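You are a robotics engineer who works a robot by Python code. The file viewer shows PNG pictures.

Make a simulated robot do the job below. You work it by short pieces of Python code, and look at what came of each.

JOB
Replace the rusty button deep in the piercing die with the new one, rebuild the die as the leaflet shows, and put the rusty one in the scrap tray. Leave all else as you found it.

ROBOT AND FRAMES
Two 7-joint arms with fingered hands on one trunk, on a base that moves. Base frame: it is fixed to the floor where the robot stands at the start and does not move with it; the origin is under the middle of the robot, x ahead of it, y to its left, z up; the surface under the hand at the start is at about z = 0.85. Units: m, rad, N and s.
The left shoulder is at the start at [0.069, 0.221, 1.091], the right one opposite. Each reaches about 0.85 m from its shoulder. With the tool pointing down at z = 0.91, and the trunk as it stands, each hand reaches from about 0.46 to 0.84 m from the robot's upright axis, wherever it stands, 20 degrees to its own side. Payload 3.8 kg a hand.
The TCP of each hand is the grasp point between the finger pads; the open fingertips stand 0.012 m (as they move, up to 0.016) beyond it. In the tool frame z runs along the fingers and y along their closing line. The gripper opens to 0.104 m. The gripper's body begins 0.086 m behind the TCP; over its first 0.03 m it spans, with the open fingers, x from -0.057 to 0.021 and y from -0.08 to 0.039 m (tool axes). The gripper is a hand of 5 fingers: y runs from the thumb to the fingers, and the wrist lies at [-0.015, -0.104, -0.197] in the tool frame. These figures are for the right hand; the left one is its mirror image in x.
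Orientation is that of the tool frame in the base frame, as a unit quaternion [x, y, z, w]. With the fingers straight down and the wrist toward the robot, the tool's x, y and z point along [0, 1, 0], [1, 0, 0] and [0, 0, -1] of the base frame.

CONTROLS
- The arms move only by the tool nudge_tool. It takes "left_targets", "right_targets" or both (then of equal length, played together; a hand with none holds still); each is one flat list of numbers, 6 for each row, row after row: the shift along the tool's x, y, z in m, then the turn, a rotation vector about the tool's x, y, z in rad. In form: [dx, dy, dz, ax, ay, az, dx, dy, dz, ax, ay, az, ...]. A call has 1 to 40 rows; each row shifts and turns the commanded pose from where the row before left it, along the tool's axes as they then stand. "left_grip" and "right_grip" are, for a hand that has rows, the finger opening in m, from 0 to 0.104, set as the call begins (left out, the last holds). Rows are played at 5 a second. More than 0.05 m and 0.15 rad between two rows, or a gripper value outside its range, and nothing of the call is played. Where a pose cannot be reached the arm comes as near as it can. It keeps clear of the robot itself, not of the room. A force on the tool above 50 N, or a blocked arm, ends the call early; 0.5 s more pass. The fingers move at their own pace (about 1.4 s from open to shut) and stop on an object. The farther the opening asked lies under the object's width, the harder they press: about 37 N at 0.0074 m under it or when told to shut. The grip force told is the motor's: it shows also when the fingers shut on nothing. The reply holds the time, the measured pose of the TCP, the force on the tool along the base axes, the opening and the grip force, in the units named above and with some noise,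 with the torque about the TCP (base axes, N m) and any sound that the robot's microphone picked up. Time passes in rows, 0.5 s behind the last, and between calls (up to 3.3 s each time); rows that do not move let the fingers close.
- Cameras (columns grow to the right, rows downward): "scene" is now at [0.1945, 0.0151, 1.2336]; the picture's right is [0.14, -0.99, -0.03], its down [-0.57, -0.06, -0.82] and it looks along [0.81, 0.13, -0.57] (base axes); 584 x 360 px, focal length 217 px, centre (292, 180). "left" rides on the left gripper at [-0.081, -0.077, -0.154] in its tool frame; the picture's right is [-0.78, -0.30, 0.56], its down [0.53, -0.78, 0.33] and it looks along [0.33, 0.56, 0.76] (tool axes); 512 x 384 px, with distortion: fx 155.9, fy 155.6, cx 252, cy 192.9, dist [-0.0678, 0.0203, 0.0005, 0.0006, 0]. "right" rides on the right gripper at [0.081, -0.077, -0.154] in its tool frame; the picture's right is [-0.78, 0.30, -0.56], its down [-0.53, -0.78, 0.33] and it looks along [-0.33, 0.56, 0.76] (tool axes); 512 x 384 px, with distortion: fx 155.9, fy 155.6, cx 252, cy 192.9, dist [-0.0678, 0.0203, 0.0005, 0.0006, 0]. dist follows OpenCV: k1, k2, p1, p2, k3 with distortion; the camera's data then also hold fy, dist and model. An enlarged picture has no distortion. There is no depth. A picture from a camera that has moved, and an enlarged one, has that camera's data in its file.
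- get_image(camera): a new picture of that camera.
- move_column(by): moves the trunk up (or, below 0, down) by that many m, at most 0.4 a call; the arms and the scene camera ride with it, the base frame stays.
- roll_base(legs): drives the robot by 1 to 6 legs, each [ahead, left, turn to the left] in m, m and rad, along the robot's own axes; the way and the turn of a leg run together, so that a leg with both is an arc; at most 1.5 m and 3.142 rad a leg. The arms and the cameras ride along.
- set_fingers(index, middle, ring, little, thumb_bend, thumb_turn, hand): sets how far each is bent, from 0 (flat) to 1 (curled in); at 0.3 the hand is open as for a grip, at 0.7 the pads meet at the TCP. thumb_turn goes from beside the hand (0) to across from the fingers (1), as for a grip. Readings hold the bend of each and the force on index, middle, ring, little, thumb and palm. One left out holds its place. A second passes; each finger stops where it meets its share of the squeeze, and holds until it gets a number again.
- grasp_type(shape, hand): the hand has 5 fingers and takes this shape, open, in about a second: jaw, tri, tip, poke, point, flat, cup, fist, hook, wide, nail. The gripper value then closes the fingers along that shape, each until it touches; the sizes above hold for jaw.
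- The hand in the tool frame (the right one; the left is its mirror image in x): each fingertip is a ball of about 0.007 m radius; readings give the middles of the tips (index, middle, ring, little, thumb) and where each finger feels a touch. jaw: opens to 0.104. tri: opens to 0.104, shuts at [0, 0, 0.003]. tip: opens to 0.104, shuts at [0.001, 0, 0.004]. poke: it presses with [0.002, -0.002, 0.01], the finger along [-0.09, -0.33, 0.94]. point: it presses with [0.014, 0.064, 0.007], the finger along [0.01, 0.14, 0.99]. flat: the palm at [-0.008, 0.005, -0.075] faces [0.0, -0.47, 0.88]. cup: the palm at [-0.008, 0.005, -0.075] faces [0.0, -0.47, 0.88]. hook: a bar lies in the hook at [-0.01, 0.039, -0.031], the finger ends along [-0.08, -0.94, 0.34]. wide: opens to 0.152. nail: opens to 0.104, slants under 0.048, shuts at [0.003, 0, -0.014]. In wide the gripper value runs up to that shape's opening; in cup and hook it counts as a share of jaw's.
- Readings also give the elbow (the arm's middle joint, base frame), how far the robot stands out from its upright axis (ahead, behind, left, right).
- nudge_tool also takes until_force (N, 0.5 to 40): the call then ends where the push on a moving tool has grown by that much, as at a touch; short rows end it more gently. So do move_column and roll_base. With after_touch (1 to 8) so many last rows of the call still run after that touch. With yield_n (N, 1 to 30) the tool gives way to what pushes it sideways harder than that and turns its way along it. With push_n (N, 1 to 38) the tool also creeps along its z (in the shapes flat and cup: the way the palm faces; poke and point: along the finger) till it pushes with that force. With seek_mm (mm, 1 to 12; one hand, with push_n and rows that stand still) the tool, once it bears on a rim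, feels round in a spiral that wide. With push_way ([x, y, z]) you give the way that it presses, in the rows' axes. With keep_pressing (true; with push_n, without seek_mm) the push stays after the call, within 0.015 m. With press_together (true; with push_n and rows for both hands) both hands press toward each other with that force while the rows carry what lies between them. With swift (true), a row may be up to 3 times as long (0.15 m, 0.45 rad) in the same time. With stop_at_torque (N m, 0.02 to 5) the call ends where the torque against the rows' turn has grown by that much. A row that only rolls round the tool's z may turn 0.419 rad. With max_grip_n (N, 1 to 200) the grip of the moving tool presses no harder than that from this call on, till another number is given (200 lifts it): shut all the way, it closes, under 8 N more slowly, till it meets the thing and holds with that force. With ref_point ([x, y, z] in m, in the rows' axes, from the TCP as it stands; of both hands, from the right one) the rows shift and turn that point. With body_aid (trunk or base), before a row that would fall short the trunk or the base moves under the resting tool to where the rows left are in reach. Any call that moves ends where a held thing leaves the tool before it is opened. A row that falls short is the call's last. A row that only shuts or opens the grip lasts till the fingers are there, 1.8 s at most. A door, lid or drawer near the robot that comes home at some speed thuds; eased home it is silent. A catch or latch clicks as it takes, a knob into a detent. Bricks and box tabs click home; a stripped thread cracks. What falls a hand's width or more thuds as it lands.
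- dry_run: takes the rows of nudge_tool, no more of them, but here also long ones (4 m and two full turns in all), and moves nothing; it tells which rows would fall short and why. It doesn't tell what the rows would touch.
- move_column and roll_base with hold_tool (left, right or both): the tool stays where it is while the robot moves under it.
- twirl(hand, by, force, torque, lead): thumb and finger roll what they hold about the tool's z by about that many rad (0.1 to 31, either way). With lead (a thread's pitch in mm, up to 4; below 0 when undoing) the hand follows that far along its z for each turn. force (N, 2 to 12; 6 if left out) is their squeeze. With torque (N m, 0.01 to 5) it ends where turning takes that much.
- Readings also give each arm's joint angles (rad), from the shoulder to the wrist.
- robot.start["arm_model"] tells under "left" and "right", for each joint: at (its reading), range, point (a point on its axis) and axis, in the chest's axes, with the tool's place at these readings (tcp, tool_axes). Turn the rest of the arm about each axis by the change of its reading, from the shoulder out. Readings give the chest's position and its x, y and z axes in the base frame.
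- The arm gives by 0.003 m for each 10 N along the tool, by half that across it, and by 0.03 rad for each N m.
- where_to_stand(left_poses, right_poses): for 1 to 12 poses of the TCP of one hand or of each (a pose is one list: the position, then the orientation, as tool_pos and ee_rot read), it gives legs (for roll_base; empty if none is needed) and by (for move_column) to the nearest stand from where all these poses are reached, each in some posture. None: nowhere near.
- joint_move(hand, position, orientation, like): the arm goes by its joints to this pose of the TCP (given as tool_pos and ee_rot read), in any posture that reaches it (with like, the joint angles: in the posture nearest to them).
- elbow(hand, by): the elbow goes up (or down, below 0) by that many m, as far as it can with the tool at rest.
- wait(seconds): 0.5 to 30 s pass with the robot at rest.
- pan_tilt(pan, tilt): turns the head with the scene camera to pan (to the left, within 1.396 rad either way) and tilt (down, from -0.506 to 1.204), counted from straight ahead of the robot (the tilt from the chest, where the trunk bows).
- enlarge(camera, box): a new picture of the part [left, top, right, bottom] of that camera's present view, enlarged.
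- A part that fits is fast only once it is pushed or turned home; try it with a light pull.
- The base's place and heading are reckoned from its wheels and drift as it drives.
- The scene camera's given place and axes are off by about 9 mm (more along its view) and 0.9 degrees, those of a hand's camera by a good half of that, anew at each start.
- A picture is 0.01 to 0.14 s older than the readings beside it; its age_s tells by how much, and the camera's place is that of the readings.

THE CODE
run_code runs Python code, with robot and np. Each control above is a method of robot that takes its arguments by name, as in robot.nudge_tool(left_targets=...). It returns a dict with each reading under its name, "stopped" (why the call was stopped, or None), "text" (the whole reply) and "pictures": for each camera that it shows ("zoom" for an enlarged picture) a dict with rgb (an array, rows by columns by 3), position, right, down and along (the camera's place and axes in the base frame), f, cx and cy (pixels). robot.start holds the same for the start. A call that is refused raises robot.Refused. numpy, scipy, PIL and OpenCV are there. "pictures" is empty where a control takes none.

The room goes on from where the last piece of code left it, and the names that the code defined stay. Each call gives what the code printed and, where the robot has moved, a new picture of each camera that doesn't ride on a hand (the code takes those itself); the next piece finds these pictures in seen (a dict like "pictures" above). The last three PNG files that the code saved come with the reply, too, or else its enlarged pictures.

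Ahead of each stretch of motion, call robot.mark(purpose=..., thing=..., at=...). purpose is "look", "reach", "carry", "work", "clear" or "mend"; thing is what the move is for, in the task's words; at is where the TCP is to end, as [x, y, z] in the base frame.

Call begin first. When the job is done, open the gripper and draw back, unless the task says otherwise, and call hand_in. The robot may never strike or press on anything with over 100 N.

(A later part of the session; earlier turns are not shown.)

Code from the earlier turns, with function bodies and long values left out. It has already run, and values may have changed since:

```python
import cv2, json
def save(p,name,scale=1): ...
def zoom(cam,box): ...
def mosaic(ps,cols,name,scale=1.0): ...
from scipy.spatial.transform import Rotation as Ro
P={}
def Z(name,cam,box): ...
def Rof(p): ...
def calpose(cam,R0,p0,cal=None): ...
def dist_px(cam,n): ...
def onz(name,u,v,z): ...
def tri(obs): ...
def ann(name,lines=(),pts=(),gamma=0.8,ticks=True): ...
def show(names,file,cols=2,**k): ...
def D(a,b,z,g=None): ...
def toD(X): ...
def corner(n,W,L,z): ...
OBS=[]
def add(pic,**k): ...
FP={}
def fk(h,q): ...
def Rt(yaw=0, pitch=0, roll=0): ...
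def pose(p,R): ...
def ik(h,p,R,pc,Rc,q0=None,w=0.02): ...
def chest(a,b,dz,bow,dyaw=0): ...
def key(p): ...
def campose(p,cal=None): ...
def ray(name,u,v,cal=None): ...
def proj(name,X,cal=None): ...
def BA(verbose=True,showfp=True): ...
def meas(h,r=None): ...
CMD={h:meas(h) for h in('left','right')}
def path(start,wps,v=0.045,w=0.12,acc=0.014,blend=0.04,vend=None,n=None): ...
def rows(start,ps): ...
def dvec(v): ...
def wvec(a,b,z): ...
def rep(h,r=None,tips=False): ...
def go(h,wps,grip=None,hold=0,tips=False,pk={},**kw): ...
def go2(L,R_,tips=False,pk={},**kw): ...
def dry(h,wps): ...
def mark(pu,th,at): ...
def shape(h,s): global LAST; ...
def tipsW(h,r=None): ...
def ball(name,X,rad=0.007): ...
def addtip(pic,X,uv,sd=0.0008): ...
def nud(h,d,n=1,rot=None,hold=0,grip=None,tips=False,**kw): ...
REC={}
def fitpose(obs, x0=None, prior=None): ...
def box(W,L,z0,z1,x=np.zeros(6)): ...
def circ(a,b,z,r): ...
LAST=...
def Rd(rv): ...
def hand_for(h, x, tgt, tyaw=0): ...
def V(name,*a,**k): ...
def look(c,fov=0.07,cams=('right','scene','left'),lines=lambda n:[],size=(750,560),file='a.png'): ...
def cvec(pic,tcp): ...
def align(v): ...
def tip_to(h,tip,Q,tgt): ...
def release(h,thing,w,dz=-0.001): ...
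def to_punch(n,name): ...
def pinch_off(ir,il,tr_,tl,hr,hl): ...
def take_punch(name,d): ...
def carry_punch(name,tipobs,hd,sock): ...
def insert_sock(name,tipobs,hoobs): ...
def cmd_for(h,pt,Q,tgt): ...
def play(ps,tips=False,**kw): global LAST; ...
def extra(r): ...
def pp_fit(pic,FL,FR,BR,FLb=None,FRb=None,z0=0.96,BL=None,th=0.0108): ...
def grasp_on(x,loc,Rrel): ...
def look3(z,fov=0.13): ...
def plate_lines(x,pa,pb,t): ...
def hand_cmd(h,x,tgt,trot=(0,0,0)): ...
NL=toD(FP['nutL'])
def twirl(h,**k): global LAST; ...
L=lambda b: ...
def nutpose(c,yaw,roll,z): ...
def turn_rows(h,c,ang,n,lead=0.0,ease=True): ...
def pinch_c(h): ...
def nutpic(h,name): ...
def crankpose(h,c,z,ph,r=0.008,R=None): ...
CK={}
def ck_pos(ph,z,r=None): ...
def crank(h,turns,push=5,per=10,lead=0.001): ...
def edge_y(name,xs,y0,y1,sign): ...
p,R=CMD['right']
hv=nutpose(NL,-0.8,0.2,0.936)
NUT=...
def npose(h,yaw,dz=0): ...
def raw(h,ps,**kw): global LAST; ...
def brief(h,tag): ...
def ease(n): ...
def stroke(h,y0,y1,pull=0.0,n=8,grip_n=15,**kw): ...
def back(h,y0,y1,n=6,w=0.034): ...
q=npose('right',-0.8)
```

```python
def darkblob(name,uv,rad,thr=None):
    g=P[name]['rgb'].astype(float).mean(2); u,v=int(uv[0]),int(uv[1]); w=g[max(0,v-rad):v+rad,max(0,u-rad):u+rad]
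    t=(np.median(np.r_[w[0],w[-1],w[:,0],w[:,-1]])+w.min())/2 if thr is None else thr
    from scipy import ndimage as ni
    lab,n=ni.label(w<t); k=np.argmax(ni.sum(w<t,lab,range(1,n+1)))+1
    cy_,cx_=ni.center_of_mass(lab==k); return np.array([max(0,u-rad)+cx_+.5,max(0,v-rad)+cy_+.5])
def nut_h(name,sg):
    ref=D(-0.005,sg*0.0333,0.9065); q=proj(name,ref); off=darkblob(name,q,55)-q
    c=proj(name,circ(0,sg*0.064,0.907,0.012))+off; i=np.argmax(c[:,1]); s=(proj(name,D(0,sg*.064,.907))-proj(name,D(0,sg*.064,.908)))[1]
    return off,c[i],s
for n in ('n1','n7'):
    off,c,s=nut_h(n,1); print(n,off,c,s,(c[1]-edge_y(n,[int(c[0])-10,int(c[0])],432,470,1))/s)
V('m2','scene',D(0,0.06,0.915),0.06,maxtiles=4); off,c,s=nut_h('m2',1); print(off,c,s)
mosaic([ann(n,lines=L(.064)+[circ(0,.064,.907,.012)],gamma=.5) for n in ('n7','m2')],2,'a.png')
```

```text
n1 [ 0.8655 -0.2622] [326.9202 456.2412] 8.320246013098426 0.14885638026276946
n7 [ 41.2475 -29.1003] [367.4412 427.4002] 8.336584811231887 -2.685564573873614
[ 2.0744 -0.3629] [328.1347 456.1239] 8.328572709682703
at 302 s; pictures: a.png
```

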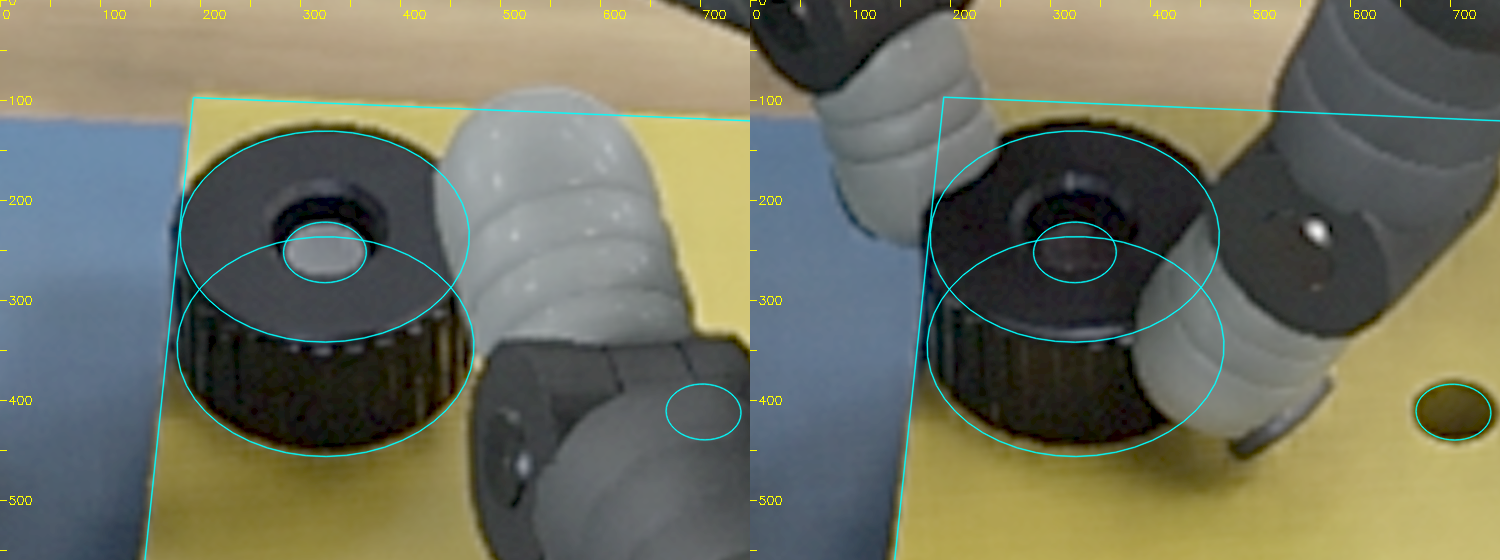

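```python
def nut_rise(sg,name='m2'):
    V(name,'scene',D(0,sg*0.06,0.915),0.06,maxtiles=4); off,c,s=nut_h(name,sg)
    g=P[name]['rgb'].astype(float).mean(2)[:,int(c[0])-sg*20-4:int(c[0])-sg*20+5].mean(1); y=int(c[1])+15
    hi=g[y-4:y].mean(); lo=np.percentile(g[y-140:y],15); i=y
    while g[i]>0.6*lo+0.4*hi: i-=1
    return (c[1]-1.5-i)/s
print('before',nut_rise(1))
NUT['right']['pitch']=0.0014
mark('work','undo the left nut',CMD['right'][0]+[0,0,0.002])
y=0.9
for k in range(4):
    if back('right',y,-0.8)['stopped']: break
    y=1.0
    if stroke('right',-0.8,y,pull=0.0015)['stopped']: break
    print('rise',nut_rise(1))
V('vr','right',D(0,0.064,0.92),0.06,maxtiles=4); V('vl','left',D(0,0.064,0.92),0.06,maxtiles=4)
mosaic([ann('m2',lines=L(.064)+[circ(0,.064,.907,.012)],gamma=.5),ann('vr',gamma=.5),ann('vl',gamma=.5)],2,'a.png')
```

```text
before 0.9095192308224785
back t 306.2 yaw -0.81 err [-0.9  0.6 -0. ] F [ 0.3 -0.6 -1. ] Tz 0.01 w 0.0345 ff 0.1 0.0  []
turn t 309.4 yaw 1.00 err [-1.1 -1.  -0.8] F [-2.  -3.8 -4.6] Tz -0.01 w 0.0172 ff 11.6 15.2  []
rise 1.30334782636649
back t 313.0 yaw -0.80 err [-1.2 -0.1  0.9] F [ 0.3 -0.1  0.3] Tz -0.03 w 0.0365 ff 0.1 0.0  []
turn t 316.3 yaw 1.00 err [-0.9 -0.8 -1.7] F [-1.4 -1.5 -1.6] Tz 0.03 w 0.0168 ff 13.0 14.3  []
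rise 1.529365880534761
back t 319.1 yaw -0.80 err [-1.4 -0.6  1. ] F [-0.1  0.9 -0.2] Tz 0.02 w 0.0332 ff 0.0 0.1  []
turn t 322.2 yaw 1.00 err [-0.3 -0.2 -1.4] F [-1.7 -2.8 -2.1] Tz -0.02 w 0.0188 ff 10.9 14.2  []
rise 1.6945580671269707
back t 324.9 yaw -0.80 err [ 0.3  1.5 -0.7] F [ 0.5 -0.3  0.8] Tz -0.01 w 0.0367 ff 0.1 0.0  []
turn t 328.1 yaw 1.00 err [-0.4 -0.7 -2.1] F [-1.2 -3.3 -3.2] Tz 0.00 w 0.0196 ff 10.2 13.2  []
rise 2.0685071832889625
at 328 s; pictures: scene, a.png
```

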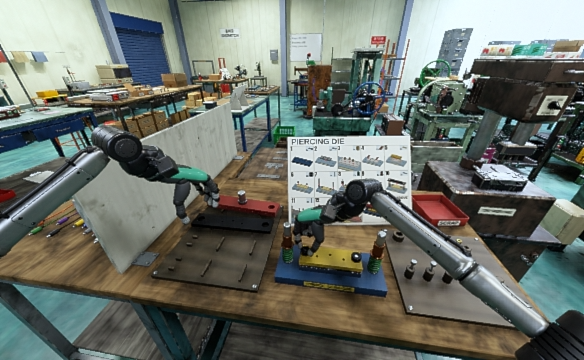

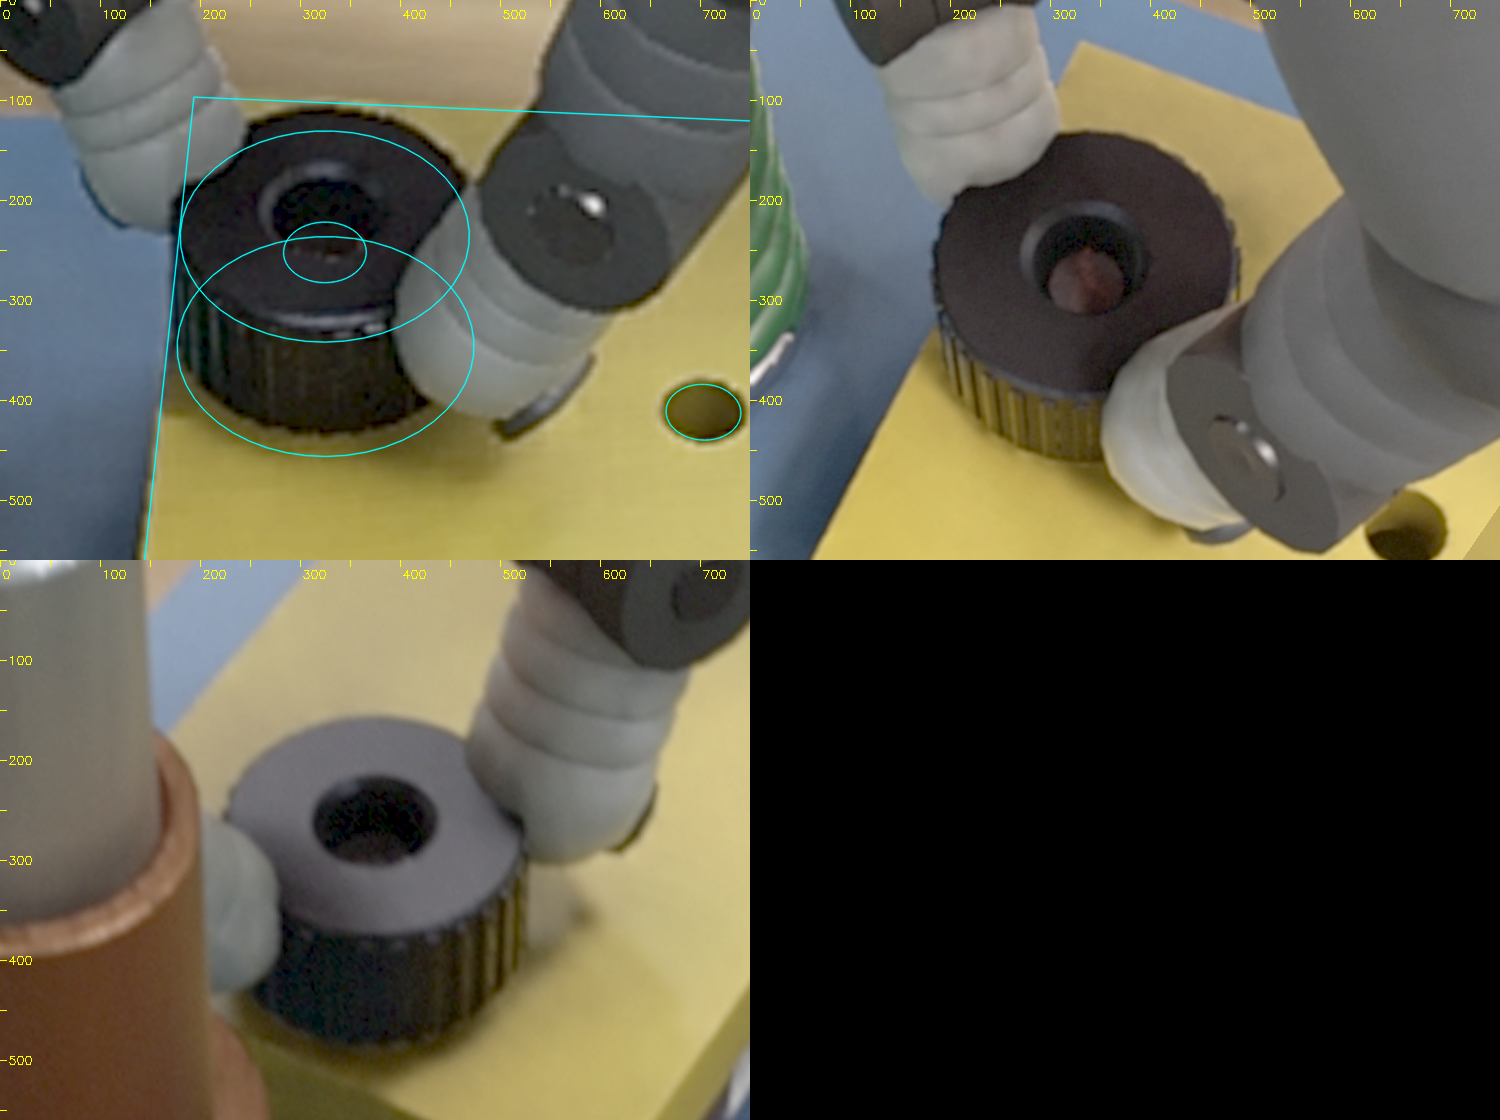

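```python
NUT['right']['pitch']=0.001; NUT['right']['z']=0.9183+0.0008
RISE={'right':2.07}
def undo(h,sg,nmax,y):
    N=NUT[h]
    for k in range(nmax):
        if back(h,y,N['lo'],n=5,w=0.033)['stopped']: return None
        y=N['hi']
        if stroke(h,N['lo'],y,pull=0.0017,n=7)['stopped']: return None
        r=nut_rise(sg); print('   rise %.2f'%r); jump=r-RISE[h]; RISE[h]=r
        N['z']=N['z0']+max(0.0008,r/1000-0.0025)
        if jump>0.9 or r>10: print('FREE?'); break
    return y
NUT['right'].update(z0=0.9183,hi=1.0)
mark('work','undo the left nut',CMD['right'][0]+[0,0,0.002])
y=undo('right',1,8,1.0)
V('vr','right',D(0,0.064,0.92),0.06,maxtiles=4); V('vl','left',D(0,0.064,0.92),0.06,maxtiles=4)
mosaic([ann('m2',lines=L(.064)+[circ(0,.064,.907,.012)],gamma=.5),ann('vr',gamma=.5),ann('vl',gamma=.5)],2,'a.png')
```

```text
back t 331.5 yaw -0.80 err [-1.8  0.8 -1.3] F [ 0.4  0.  -0.5] Tz -0.02 w 0.0311 ff 0.0 0.1  []
turn t 334.2 yaw 1.00 err [-0.1 -0.8 -2. ] F [-1.6 -2.2 -4.2] Tz -0.03 w 0.0164 ff 11.8 14.6  []
   rise 2.18
back t 337.7 yaw -0.80 err [-1.3 -0.8 -0.6] F [-0.6  0.   0.2] Tz 0.02 w 0.0317 ff 0.0 0.1  []
turn t 340.6 yaw 1.00 err [-1.2 -1.2 -2. ] F [-0.8 -1.1 -4.8] Tz -0.04 w 0.0186 ff 12.4 13.6  []
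   rise 0.69
back t 344.1 yaw -0.80 err [ 0.4 -0.4 -0.9] F [-0.4  0.3  0.2] Tz -0.03 w 0.0337 ff 0.0 0.0  []
turn t 347.0 yaw 1.00 err [-1.8 -0.7 -1.9] F [-3.1 -2.9 -2.4] Tz -0.03 w 0.0164 ff 12.1 15.1  []
   rise 0.57
back t 349.5 yaw -0.80 err [-0.5  0.8 -0. ] F [-1.4 -0.8  0.2] Tz 0.01 w 0.0337 ff 0.0 0.0  []
turn t 352.5 yaw 1.00 err [ 0.4  1.  -1.4] F [-2.7 -2.7 -3.2] Tz -0.02 w 0.017 ff 11.5 15.1  []
   rise 0.77
back t 355.9 yaw -0.80 err [0.9 0.8 0.7] F [ 0.   0.  -0.7] Tz -0.02 w 0.0324 ff 0.0 0.0  []
turn t 358.5 yaw 1.00 err [-2.7  0.6 -2.1] F [-2.2  0.4 -3.4] Tz -0.03 w 0.017 ff 12.2 13.5  []
   rise 0.65
back t 361.5 yaw -0.80 err [0.  0.9 0.3] F [-0.4  0.1 -1.2] Tz -0.01 w 0.0325 ff 0.0 0.0  []
turn t 364.4 yaw 1.00 err [-2.3 -0.9 -2.5] F [-1.5 -2.9 -1.7] Tz 0.02 w 0.0181 ff 11.5 14.8  []
   rise 0.88
back t 367.4 yaw -0.81 err [ 1.   0.5 -0.7] F [ 0.4 -0.6 -0.1] Tz 0.03 w 0.0331 ff 0.0 0.0  []
turn t 370.4 yaw 1.00 err [-2.4 -0.9 -1.6] F [-2.9 -2.7 -2.3] Tz -0.05 w 0.0175 ff 11.8 15.1  []
   rise 0.99
back t 373.8 yaw -0.81 err [0.9 0.1 1.2] F [ 0.8  0.5 -0.3] Tz -0.01 w 0.0323 ff 0.0 0.0  []
turn t 376.6 yaw 1.00 err [-1.   1.8 -0.2] F [-1.9 -1.1 -1.5] Tz 0.02 w 0.0196 ff 12.4 14.3  []
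   rise 1.02
at 377 s; pictures: scene, a.png
```

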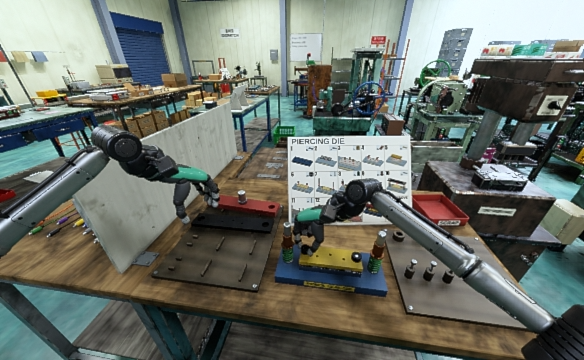

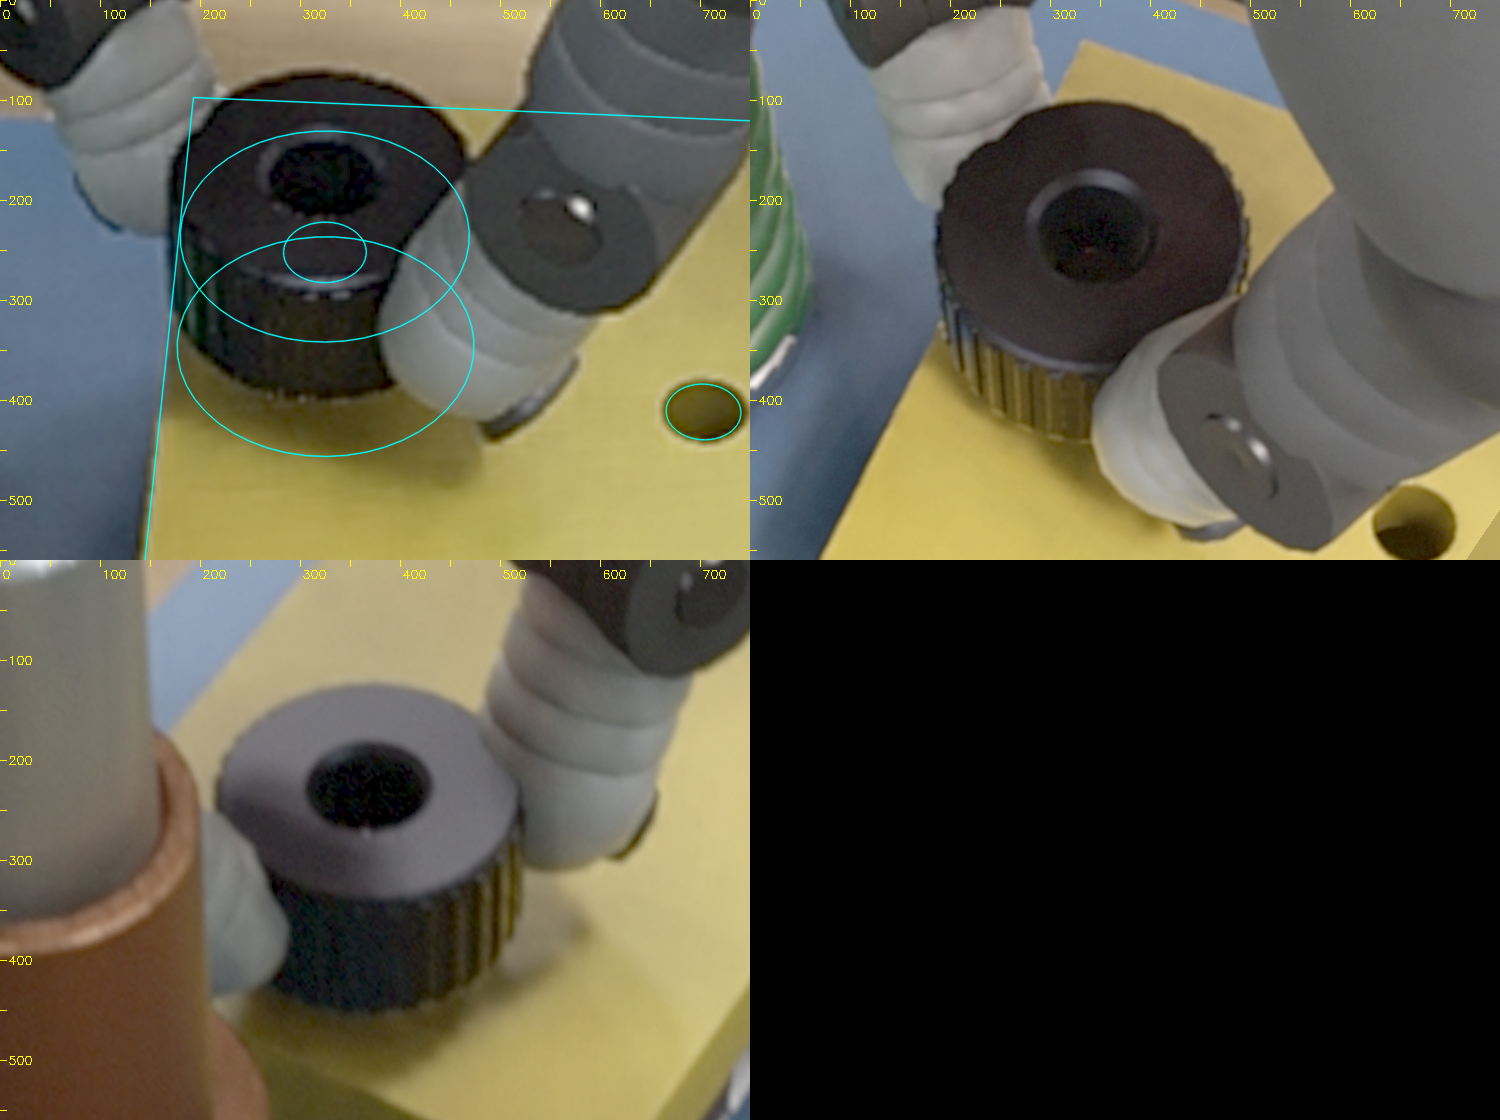

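```python
def rise_of(name,sg):
    ref=D(-0.005,sg*0.0333,0.9065); q=proj(name,ref); off=darkblob(name,q,55)-q
    c=proj(name,circ(0,sg*0.064,0.920,0.012))+off; i=np.argmin(c[:,1]); s=(proj(name,D(0.012,sg*.064,.920))-proj(name,D(0.012,sg*.064,.921)))[1]
    g=P[name]['rgb'].astype(float).mean(2)[:,int(c[i,0])-8:int(c[i,0])+9].mean(1); y=int(c[i,1])+25
    y=int(np.argmin(g[:y])); lo=g[y]; hi=np.median(g[:8])
    j=0
    while g[j]>0.5*(lo+hi): j+=1
    return (c[i,1]-j)/s
def nut_rise(sg,name='m2'):
    V(name,'scene',D(0,sg*0.06,0.92),0.06,maxtiles=4); return rise_of(name,sg)
print(rise_of('n1',1),rise_of('n2',-1),rise_of('m2',1),nut_rise(1))
RISE['right']=rise_of('m2',1); NUT['right']['pitch']=0.0018; NUT['right']['z']=0.9183+RISE['right']/1000-0.0025
def undo(h,sg,nmax,y,lim=9.7):
    N=NUT[h]
    for k in range(nmax):
        if back(h,y,N['lo'],n=5,w=0.033)['stopped']: return None
        y=N['hi']
        if stroke(h,N['lo'],y,pull=0.0017,n=7)['stopped']: return None
        r=nut_rise(sg); print('   rise %.2f'%r); jump=r-RISE[h]; RISE[h]=r
        N['z']=N['z0']+max(0.0,r/1000-0.0025)
        if jump>1.1 or jump<-0.3 or r>lim: print('CHECK'); break
    return y
if 5.5<RISE['right']<7:
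    mark('work','undo the left nut',CMD['right'][0]+[0,0,0.003]); y=undo('right',1,8,1.0)
V('vr','right',D(0,0.064,0.925),0.06,maxtiles=4); V('vl','left',D(0,0.064,0.925),0.06,maxtiles=4)
mosaic([ann('m2',lines=L(.064)+[circ(0,.064,.907,.012)],gamma=.5),ann('vr',gamma=.5),ann('vl',gamma=.5)],2,'a.png')
```

```text
0.1529921725660639 0.07651304302175167 6.514052098205993 6.483405513921095
back t 379.1 yaw -0.80 err [-1.7  1.3  1.5] F [-0.4  0.3 -0.1] Tz -0.04 w 0.0357 ff 0.0 0.1  []
turn t 381.9 yaw 1.00 err [-2.2  1.5 -1. ] F [-2.2 -2.  -0.4] Tz 0.02 w 0.0175 ff 12.8 14.9  []
   rise 6.54
back t 384.5 yaw -0.80 err [ 0.2  1.4 -1.7] F [-0.6 -0.3 -0.4] Tz -0.02 w 0.0331 ff 0.1 0.0  []
turn t 387.4 yaw 1.00 err [0.1 0.6 0.6] F [-1.5 -1.3 -1.1] Tz 0.00 w 0.0201 ff 11.8 13.6  []
   rise 8.16
CHECK
at 387 s; pictures: scene, a.png
```

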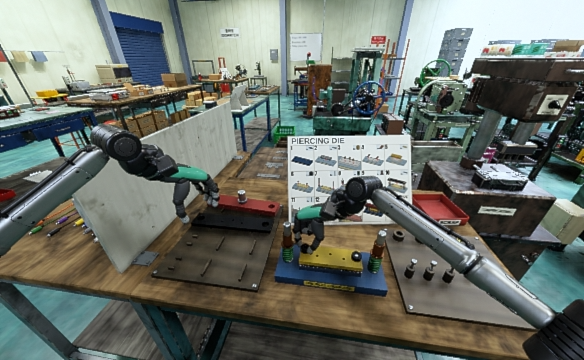

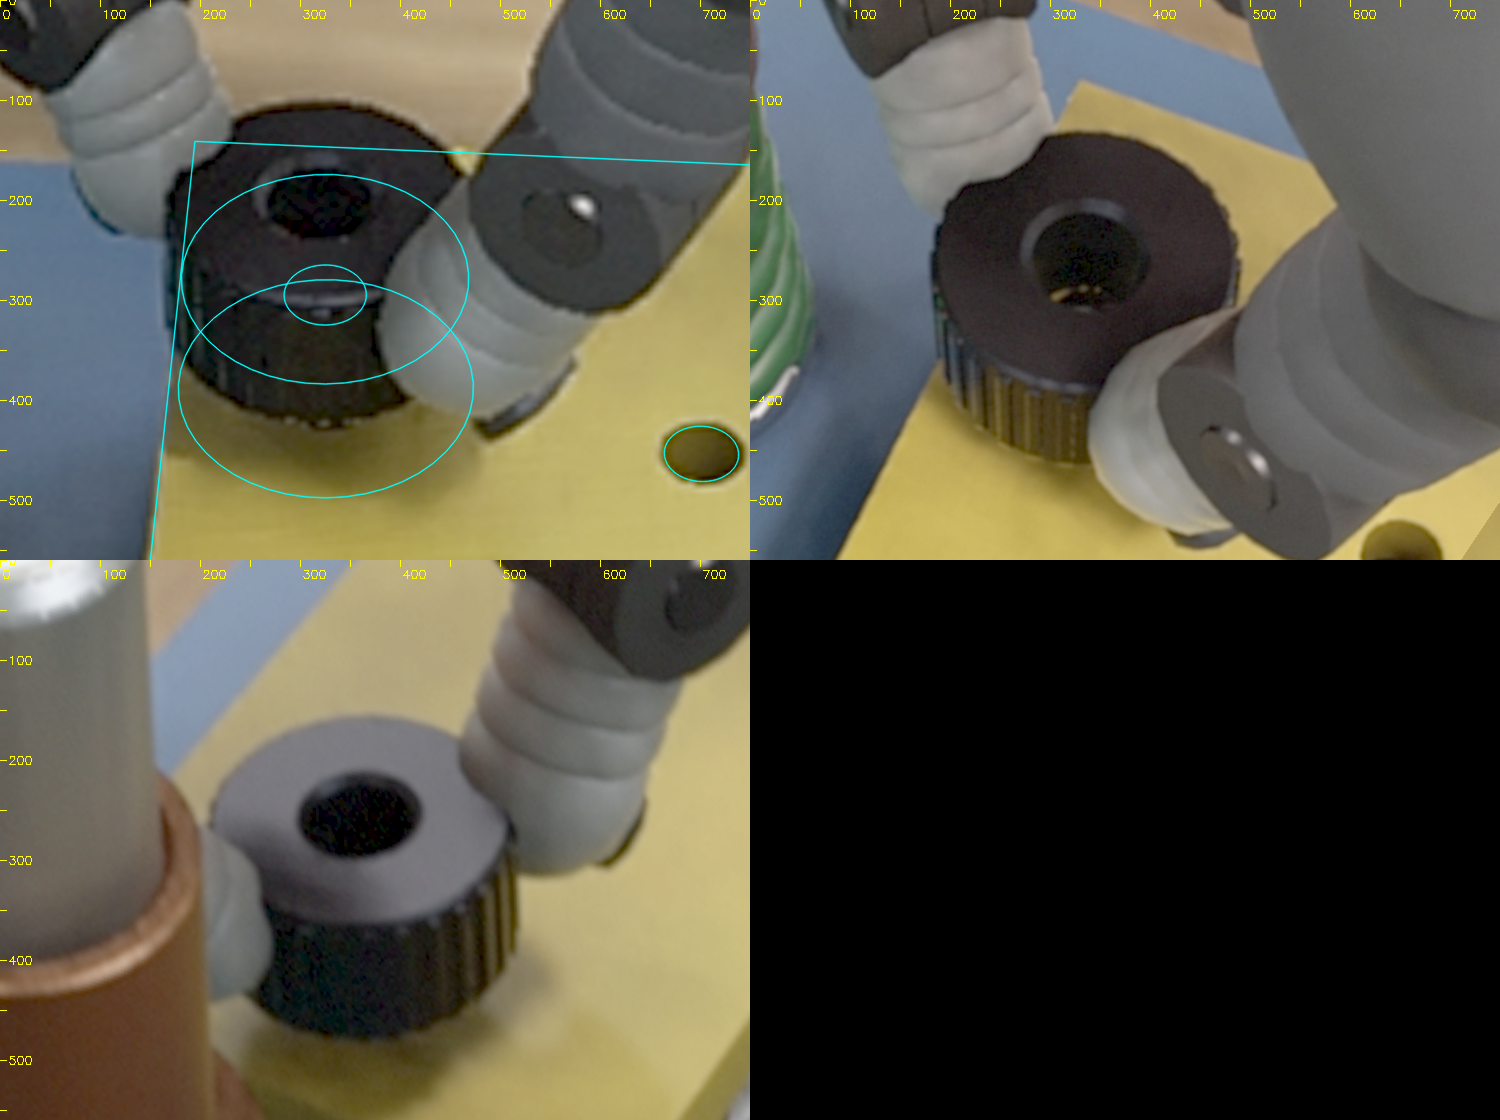

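```python
REC['nutL_off']=(meas('right'),RISE['right'])
mark('carry','left nut off its stud',CMD['right'][0]+[0,0,0.012])
nud('right',(0,0,0.012),3,until_force=3,tips=True)
V('vr','right',D(0,0.064,0.93),0.07,maxtiles=4); V('vl','left',D(0,0.064,0.93),0.07,maxtiles=4); V('vs','scene',D(0,0.064,0.925),0.07,maxtiles=4); V('vp','scene',D(0.02,-0.38,0.87),0.16,maxtiles=4)
show(['vr','vs','vl','vp'],'a.png',2,gamma=.6)
```

```text
right t 388.6 D [-0.      0.0661  0.9392] rot [0.184 0.106 0.989] cmd-err [-0.1  1.1 -0.7] F [-0.1  0.1 -0.3] T [0.02 0.05 0.  ] w 0.0193 gf 7.0 [5.5, 0.0, 0.0, 0.0, 5.5, 0.0] stop: None
   tips [[-0.0002, 0.0151, 0.004], [-0.0073, -0.0033, -0.0592], [-0.025, -0.004, -0.0654], [-0.0371, -0.0055, -0.0707], [-0.0001, -0.0181, 0.0035]] bend [0.63, 1.0, 1.0, 1.0, 0.62, 1.0] q [1.187, 0.323, -1.026, 1.318, 1.321, -1.187, -0.145] elbow [-0.2526 -0.267   1.0768]
   > right_touch: [[0.0004, 0.0111, 0.0047], -, -, -, [0.0, -0.0121, 0.003]]
at 389 s; pictures: scene, a.png
```

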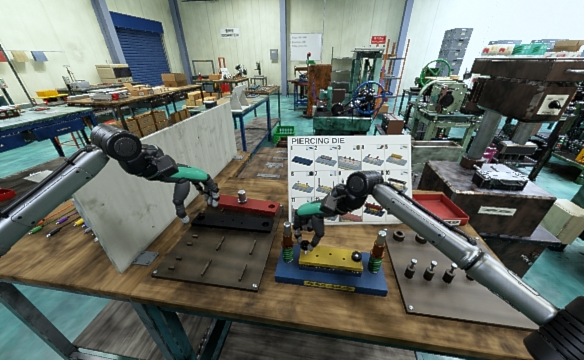

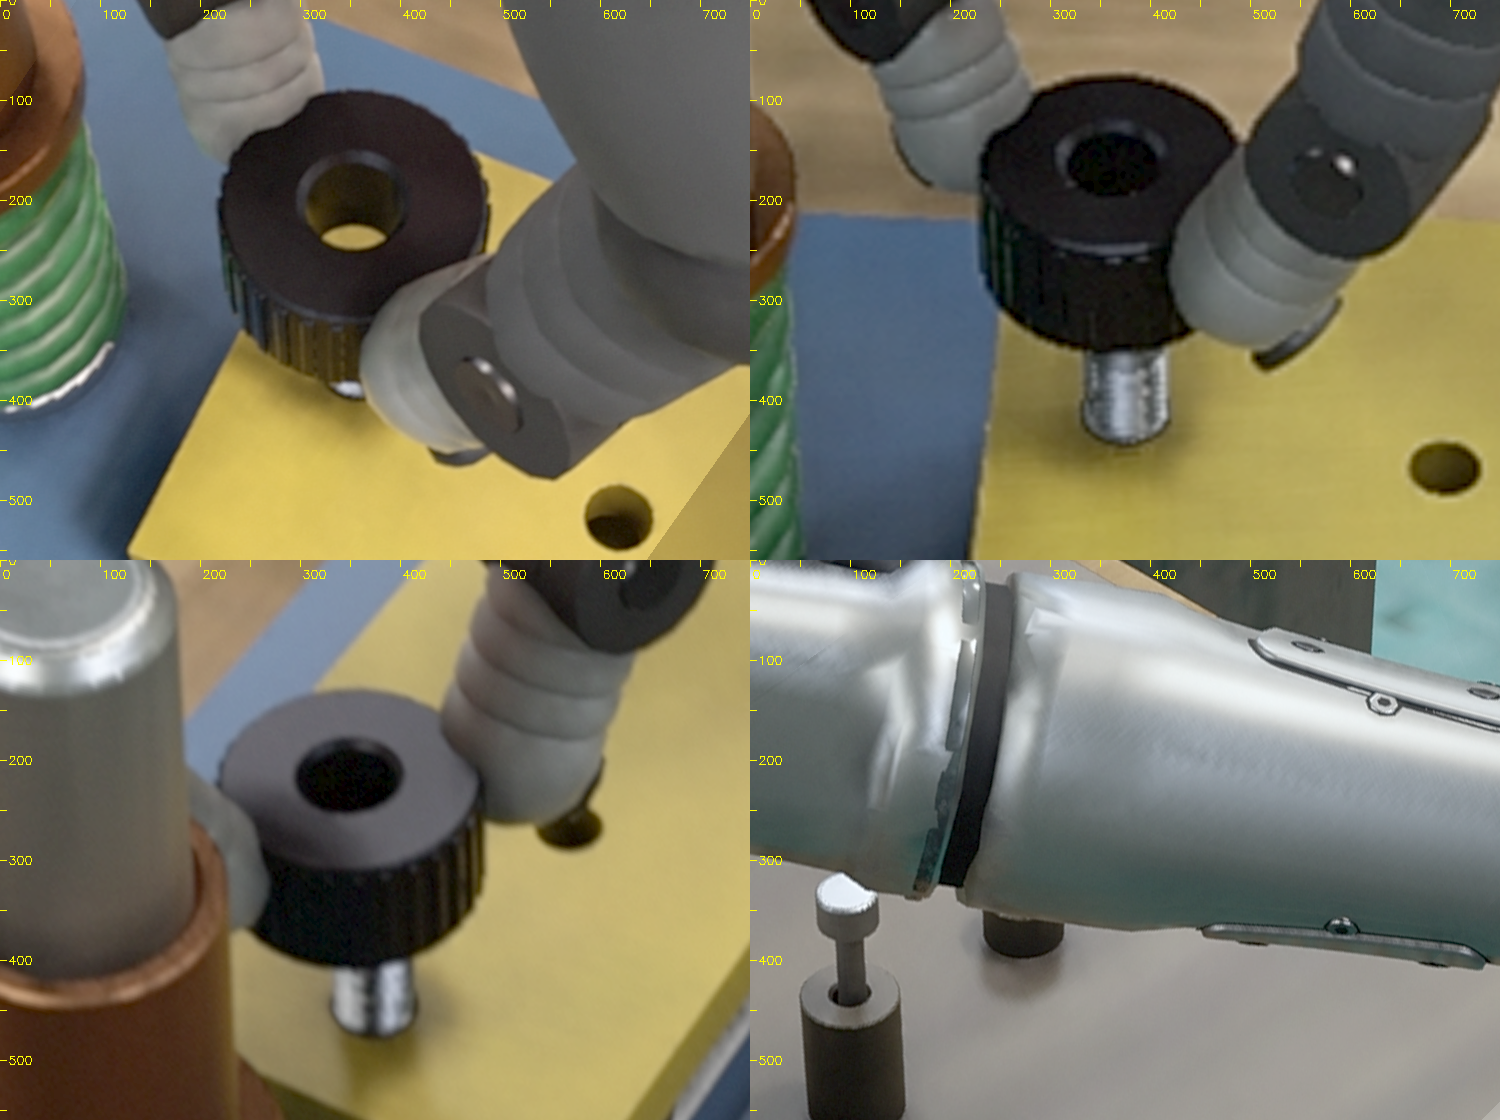

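```python
nn,e=tri([('vr',352,198),('vl',349,212),('vs',360,154)]); print('nut top',toD(nn),e)
p,R=meas('right'); REC['nutL_inhand']=(nn-p)@R; print(REC['nutL_inhand'])
print([o for o in OBS if o[1] in('ped1','ped2')] if isinstance(OBS[0],tuple) else OBS[:3])
c=[(n,proj(n,FP['ped1']),P[n]['f']/np.linalg.norm(FP['ped1']-campose(P[n])[1])) for n in P]
c=[(n,q,s) for n,q,s in c if 0<q[0]<P[n]['rgb'].shape[1] and 0<q[1]<P[n]['rgb'].shape[0]]
print([(n,q.round(),round(s)) for n,q,s in c])
ims=[]
for n,q,s in sorted(c,key=lambda t:-t[2])[:6]:
    k=500/(0.08*s); M=np.array([[k,0,250-k*q[0]],[0,k,200-k*q[1]]]); ims.append(cv2.warpAffine(ann(n,gamma=.6,ticks=False),M,(500,400),flags=cv2.INTER_CUBIC))
mosaic(ims,3,'a.png')
```

```text
nut top [0.0016 0.0663 0.9405] [0.0009 0.0002 0.0009]
[-0.001   0.001  -0.0015]
[('s7', 'ped1', 946, 544), ('s7', 'ped2', 1119, 459), ('s3', 'ped2', 1018, 458), ('c3', 'ped1', 452, 398)]
Traceback (most recent call last):
  File "code133", line 4, in <module>
    c=[(n,proj(n,FP['ped1']),P[n]['f']/np.linalg.norm(FP['ped1']-campose(P[n])[1])) for n in P]
          ~~~~^^^^^^^^^^^^^^
  File "code13", line 16, in proj
    p=P[name]; Rc,pc=campose(p,cal)
                     ~~~~~~~^^^^^^^
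  File "code13", line 6, in campose
    c=cal[p['cam']]+cal.get(key(p),0)
                            ~~~^^^
  File "code13", line 3, in key
    def key(p): return p['cam']+'%.4f%.4f%.4f'%tuple(p['p0'])
                                                     ~^^^^^^
KeyError: 'p0'
at 389 s; pictures: none, as the robot has not moved
```

```python
ims=[]
for n,u,v in [('s7',946,544),('s3',1018,458),('c3',452,398)]:
    k=2.5; M=np.array([[k,0,250-k*u],[0,k,200-k*v]]); ims.append(cv2.warpAffine(ann(n,gamma=.6,ticks=False),M,(500,400),flags=cv2.INTER_CUBIC))
mosaic(ims,3,'a.png')
```

```text
Traceback (most recent call last):
  File "code134", line 3, in <module>
    k=2.5; M=np.array([[k,0,250-k*u],[0,k,200-k*v]]); ims.append(cv2.warpAffine(ann(n,gamma=.6,ticks=False),M,(500,400),flags=cv2.INTER_CUBIC))
                                                                                ~~~^^^^^^^^^^^^^^^^^^^^^^^^
  File "code5", line 59, in ann
    im=(255*(P[name]['rgb']/255.)**gamma).astype(np.uint8).copy()
             ~~~~~~~^^^^^^^
KeyError: 'rgb'
at 389 s; pictures: none, as the robot has not moved
```

```python
NUT['left']=dict(c=np.array([0.0,-0.064]),z=0.9175,z0=0.9175,tilt=-0.2,PC=np.array([-0.0005,-0.001,0.0035]),lo=-1.0,hi=0.7,turned=0.0,pitch=0.00125)
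p,R=CMD['right']; Rq=Rt(0.45,0,0.2)
ped=toD(FP['ped1']); nin=REC['nutL_inhand']
pq=D(0.020,-0.350,0.871+0.013+0.018)-Rq@nin
wR=[(D(0.0,0.045,0.99),Rt(0.9,0,0.2)),(D(0,-0.04,1.04),Rt(0.75,0,0.2)),(D(0.01,-0.27,1.03),Rq),(pq+[0,0,0.05],Rq),(pq,Rq)]
hvL=npose('left',-1.0,0.02)
wL=[(D(-0.02,0.2,1.04),Rt(-0.5,0,-0.05)),(D(-0.005,0.0,1.04),Rt(-0.85,0,-0.2)),(D(0,-0.058,0.99),hvL[1]),hvL]
dry('right',wR); dry('left',wL+[npose('left',-1.0)]); dry('left',wL+[npose('left',0.7)]); dry('left',wL+[npose('left',0.85)])
pk=dict(v=0.04,acc=0.008,vend=0.007)
A=path(CMD['right'],wR,**pk); B=path(CMD['left'],wL,**pk); print(len(A),len(B))
n=max(len(A),len(B)+3); A=path(CMD['right'],wR,n=n,**pk); B=[CMD['left']]*(n-len(B))+B
print([round(np.linalg.norm(a[0]-b[0]),2) for a,b in zip(A,B)])
print([round(np.linalg.norm(a[0]+a[1]@[0.081,-0.077,-0.154]-b[0]-b[1]@[-0.081,-0.077,-0.154]),2) for a,b in zip(A,B)])
```

```text
every row is in reach
right fingertips at the last pose, as now bent (base frame): [[0.615, -0.234, 0.897], [0.601, -0.257, 0.957], [0.602, -0.274, 0.96], [0.602, -0.288, 0.963], [0.583, -0.239, 0.898]]
left hand would fall short: row 10, 11, 12 (row 10: the arm would meet the other arm; short by 0.033 m and 0.07 rad; the last pose is in reach with the trunk moved by -0.15 m; with body_aid the robot looks for a place from which the rows are in reach)
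left fingertips at the last pose, as now bent (base frame): [[0.673, 0.0, 0.917], [0.69, 0.005, 0.913], [0.705, 0.008, 0.914], [0.722, 0.011, 0.923], [0.658, 0.078, 0.917]]
left hand would fall short: row 9, 10, 11, 12 (row 9: the arm would meet the other arm; short by 0.017 m and 0.035 rad; the last pose is in reach with the trunk moved by 0.05 m; with body_aid the robot looks for a place from which the rows are in reach)
left fingertips at the last pose, as now bent (base frame): [[0.707, 0.051, 0.917], [0.7, 0.067, 0.913], [0.695, 0.082, 0.914], [0.689, 0.098, 0.923], [0.632, 0.026, 0.917]]
left hand would fall short: row 9, 10, 11, 12 (row 9: the arm would meet the other arm; short by 0.018 m and 0.035 rad; the last pose is in reach with the trunk moved by 0.05 m; with body_aid the robot looks for a place from which the rows are in reach)
left fingertips at the last pose, as now bent (base frame): [[0.705, 0.056, 0.916], [0.696, 0.072, 0.913], [0.688, 0.085, 0.914], [0.68, 0.1, 0.923], [0.634, 0.021, 0.916]]
19 17
[np.float64(0.27), np.float64(0.27), np.float64(0.28), np.float64(0.28), np.float64(0.29), np.float64(0.3), np.float64(0.3), np.float64(0.3), np.float64(0.29), np.float64(0.29), np.float64(0.3), np.float64(0.3), np.float64(0.3), np.float64(0.3), np.float64(0.3), np.float64(0.3), np.float64(0.29), np.float64(0.29), np.float64(0.29), np.float64(0.29)]
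[np.float64(0.26), np.float64(0.26), np.float64(0.26), np.float64(0.27), np.float64(0.28), np.float64(0.28), np.float64(0.28), np.float64(0.28), np.float64(0.28), np.float64(0.29), np.float64(0.29), np.float64(0.3), np.float64(0.3), np.float64(0.31), np.float64(0.32), np.float64(0.32), np.float64(0.32), np.float64(0.32), np.float64(0.32), np.float64(0.32)]
at 389 s; pictures: scene
```

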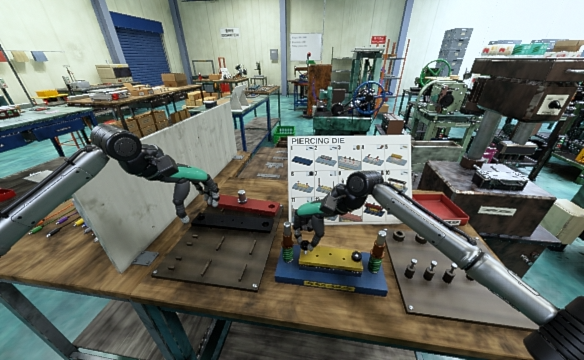

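```python
t=robot.dry_run(left_targets=rows(CMD['left'],B),right_targets=rows(CMD['right'],A))['text']; print(t[:300])
if 'every row is in reach' in t:
    mark('carry','left nut to its pedestal; left hand to the right nut',pq)
    shape('left','tip')
    play({'left':B,'right':A},tips=True,left_grip=0.036)
    V('p1','scene',D(0.02,-0.35,0.885),0.08,maxtiles=4); V('p2','right',D(0.02,-0.35,0.885),0.08,maxtiles=4)
    V('vs','scene',D(0,-0.064,0.925),0.09,maxtiles=4); V('vl','left',D(0,-0.064,0.925),0.09,maxtiles=4); V('vr','right',D(0,-0.064,0.925),0.09,maxtiles=4)
    show(['p1','p2','vs','vl','vr'],'a.png',2,gamma=.6)
```

```text
every row is in reach
left fingertips at the last pose, as now bent (base frame): [[0.673, 0.0, 0.937], [0.69, 0.005, 0.933], [0.705, 0.008, 0.934], [0.722, 0.011, 0.943], [0.658, 0.078, 0.937]]
right fingertips at the last pose, as now bent (base frame): [[0.615, -0.234, 0.897], [0.6, -0.257, 0.958
left t 389.5 D [-0.0176  0.3194  1.0301] rot [-0.002  0.011 -0.402] cmd-err [ 1.9 -0.8 -0.1] F [ 1.  -1.5  0.4] T [ 0.   -0.04  0.  ] w 0.0915 gf 0.0 [0.0, 0.0, 0.0, 0.0, 0.0, 0.1] stop: None
   tips [[-0.0002, 0.0578, 0.002], [0.0084, -0.0049, -0.0466], [0.0262, -0.008, -0.0508], [0.0378, -0.0094, -0.0577], [0.0, -0.059, 0.0015]] bend [0.32, 0.92, 0.92, 0.93, 0.33, 0.98] q [0.826, 1.014, -0.403, 1.82, 1.196, -1.405, 0.068] elbow [-0.3845  0.4864  1.0892]
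   > right_touch: [[0.0009, 0.0111, 0.0039], -, -, -, [-0.0003, -0.0123, 0.0036]]
left t 394.3 D [ 0.0006 -0.0651  0.9407] rot [-0.187  0.109 -0.994] cmd-err [-0.9 -0.9 -0.1] F [-0.5 -0.1  0.1] T [ 0.   -0.01  0.02] w 0.036 gf 0.0 [0.0, 0.0, 0.0, 0.0, 0.0, 0.0] stop: None
   tips [[0.001, 0.0256, 0.0037], [0.0087, -0.0044, -0.0476], [0.0251, -0.0071, -0.0552], [0.0362, -0.0081, -0.0613], [0.0005, -0.0261, 0.0028]] bend [0.56, 0.93, 0.95, 0.96, 0.56, 1.0] q [1.086, 0.112, -0.845, 1.201, 1.1, -1.274, -0.183] elbow [-0.2584  0.2521  1.0575]
right t 394.3 D [ 0.0182 -0.3497  0.9014] rot [0.195 0.05  0.451] cmd-err [-0.3 -0.4  0.7] F [ 0.4 -0.2 -1. ] T [-0.02 -0.01  0.  ] w 0.0181 gf 6.6 [5.4, 0.0, 0.0, 0.0, 5.3, 0.0] stop: None
   tips [[-0.0002, 0.0163, 0.0044], [-0.0073, -0.0033, -0.0592], [-0.025, -0.004, -0.0654], [-0.0371, -0.0055, -0.0707], [-0.0002, -0.0167, 0.003]] bend [0.63, 1.0, 1.0, 1.0, 0.63, 1.0] q [0.85, 1.026, -0.689, 1.276, 1.595, -1.075, -0.422] elbow [-0.3834 -0.4398  1.0935]
   > right_touch: [[0.0015, 0.011, 0.004], -, -, -, [-0.0006, -0.0121, 0.0031]]
at 394 s; pictures: scene, a.png
```

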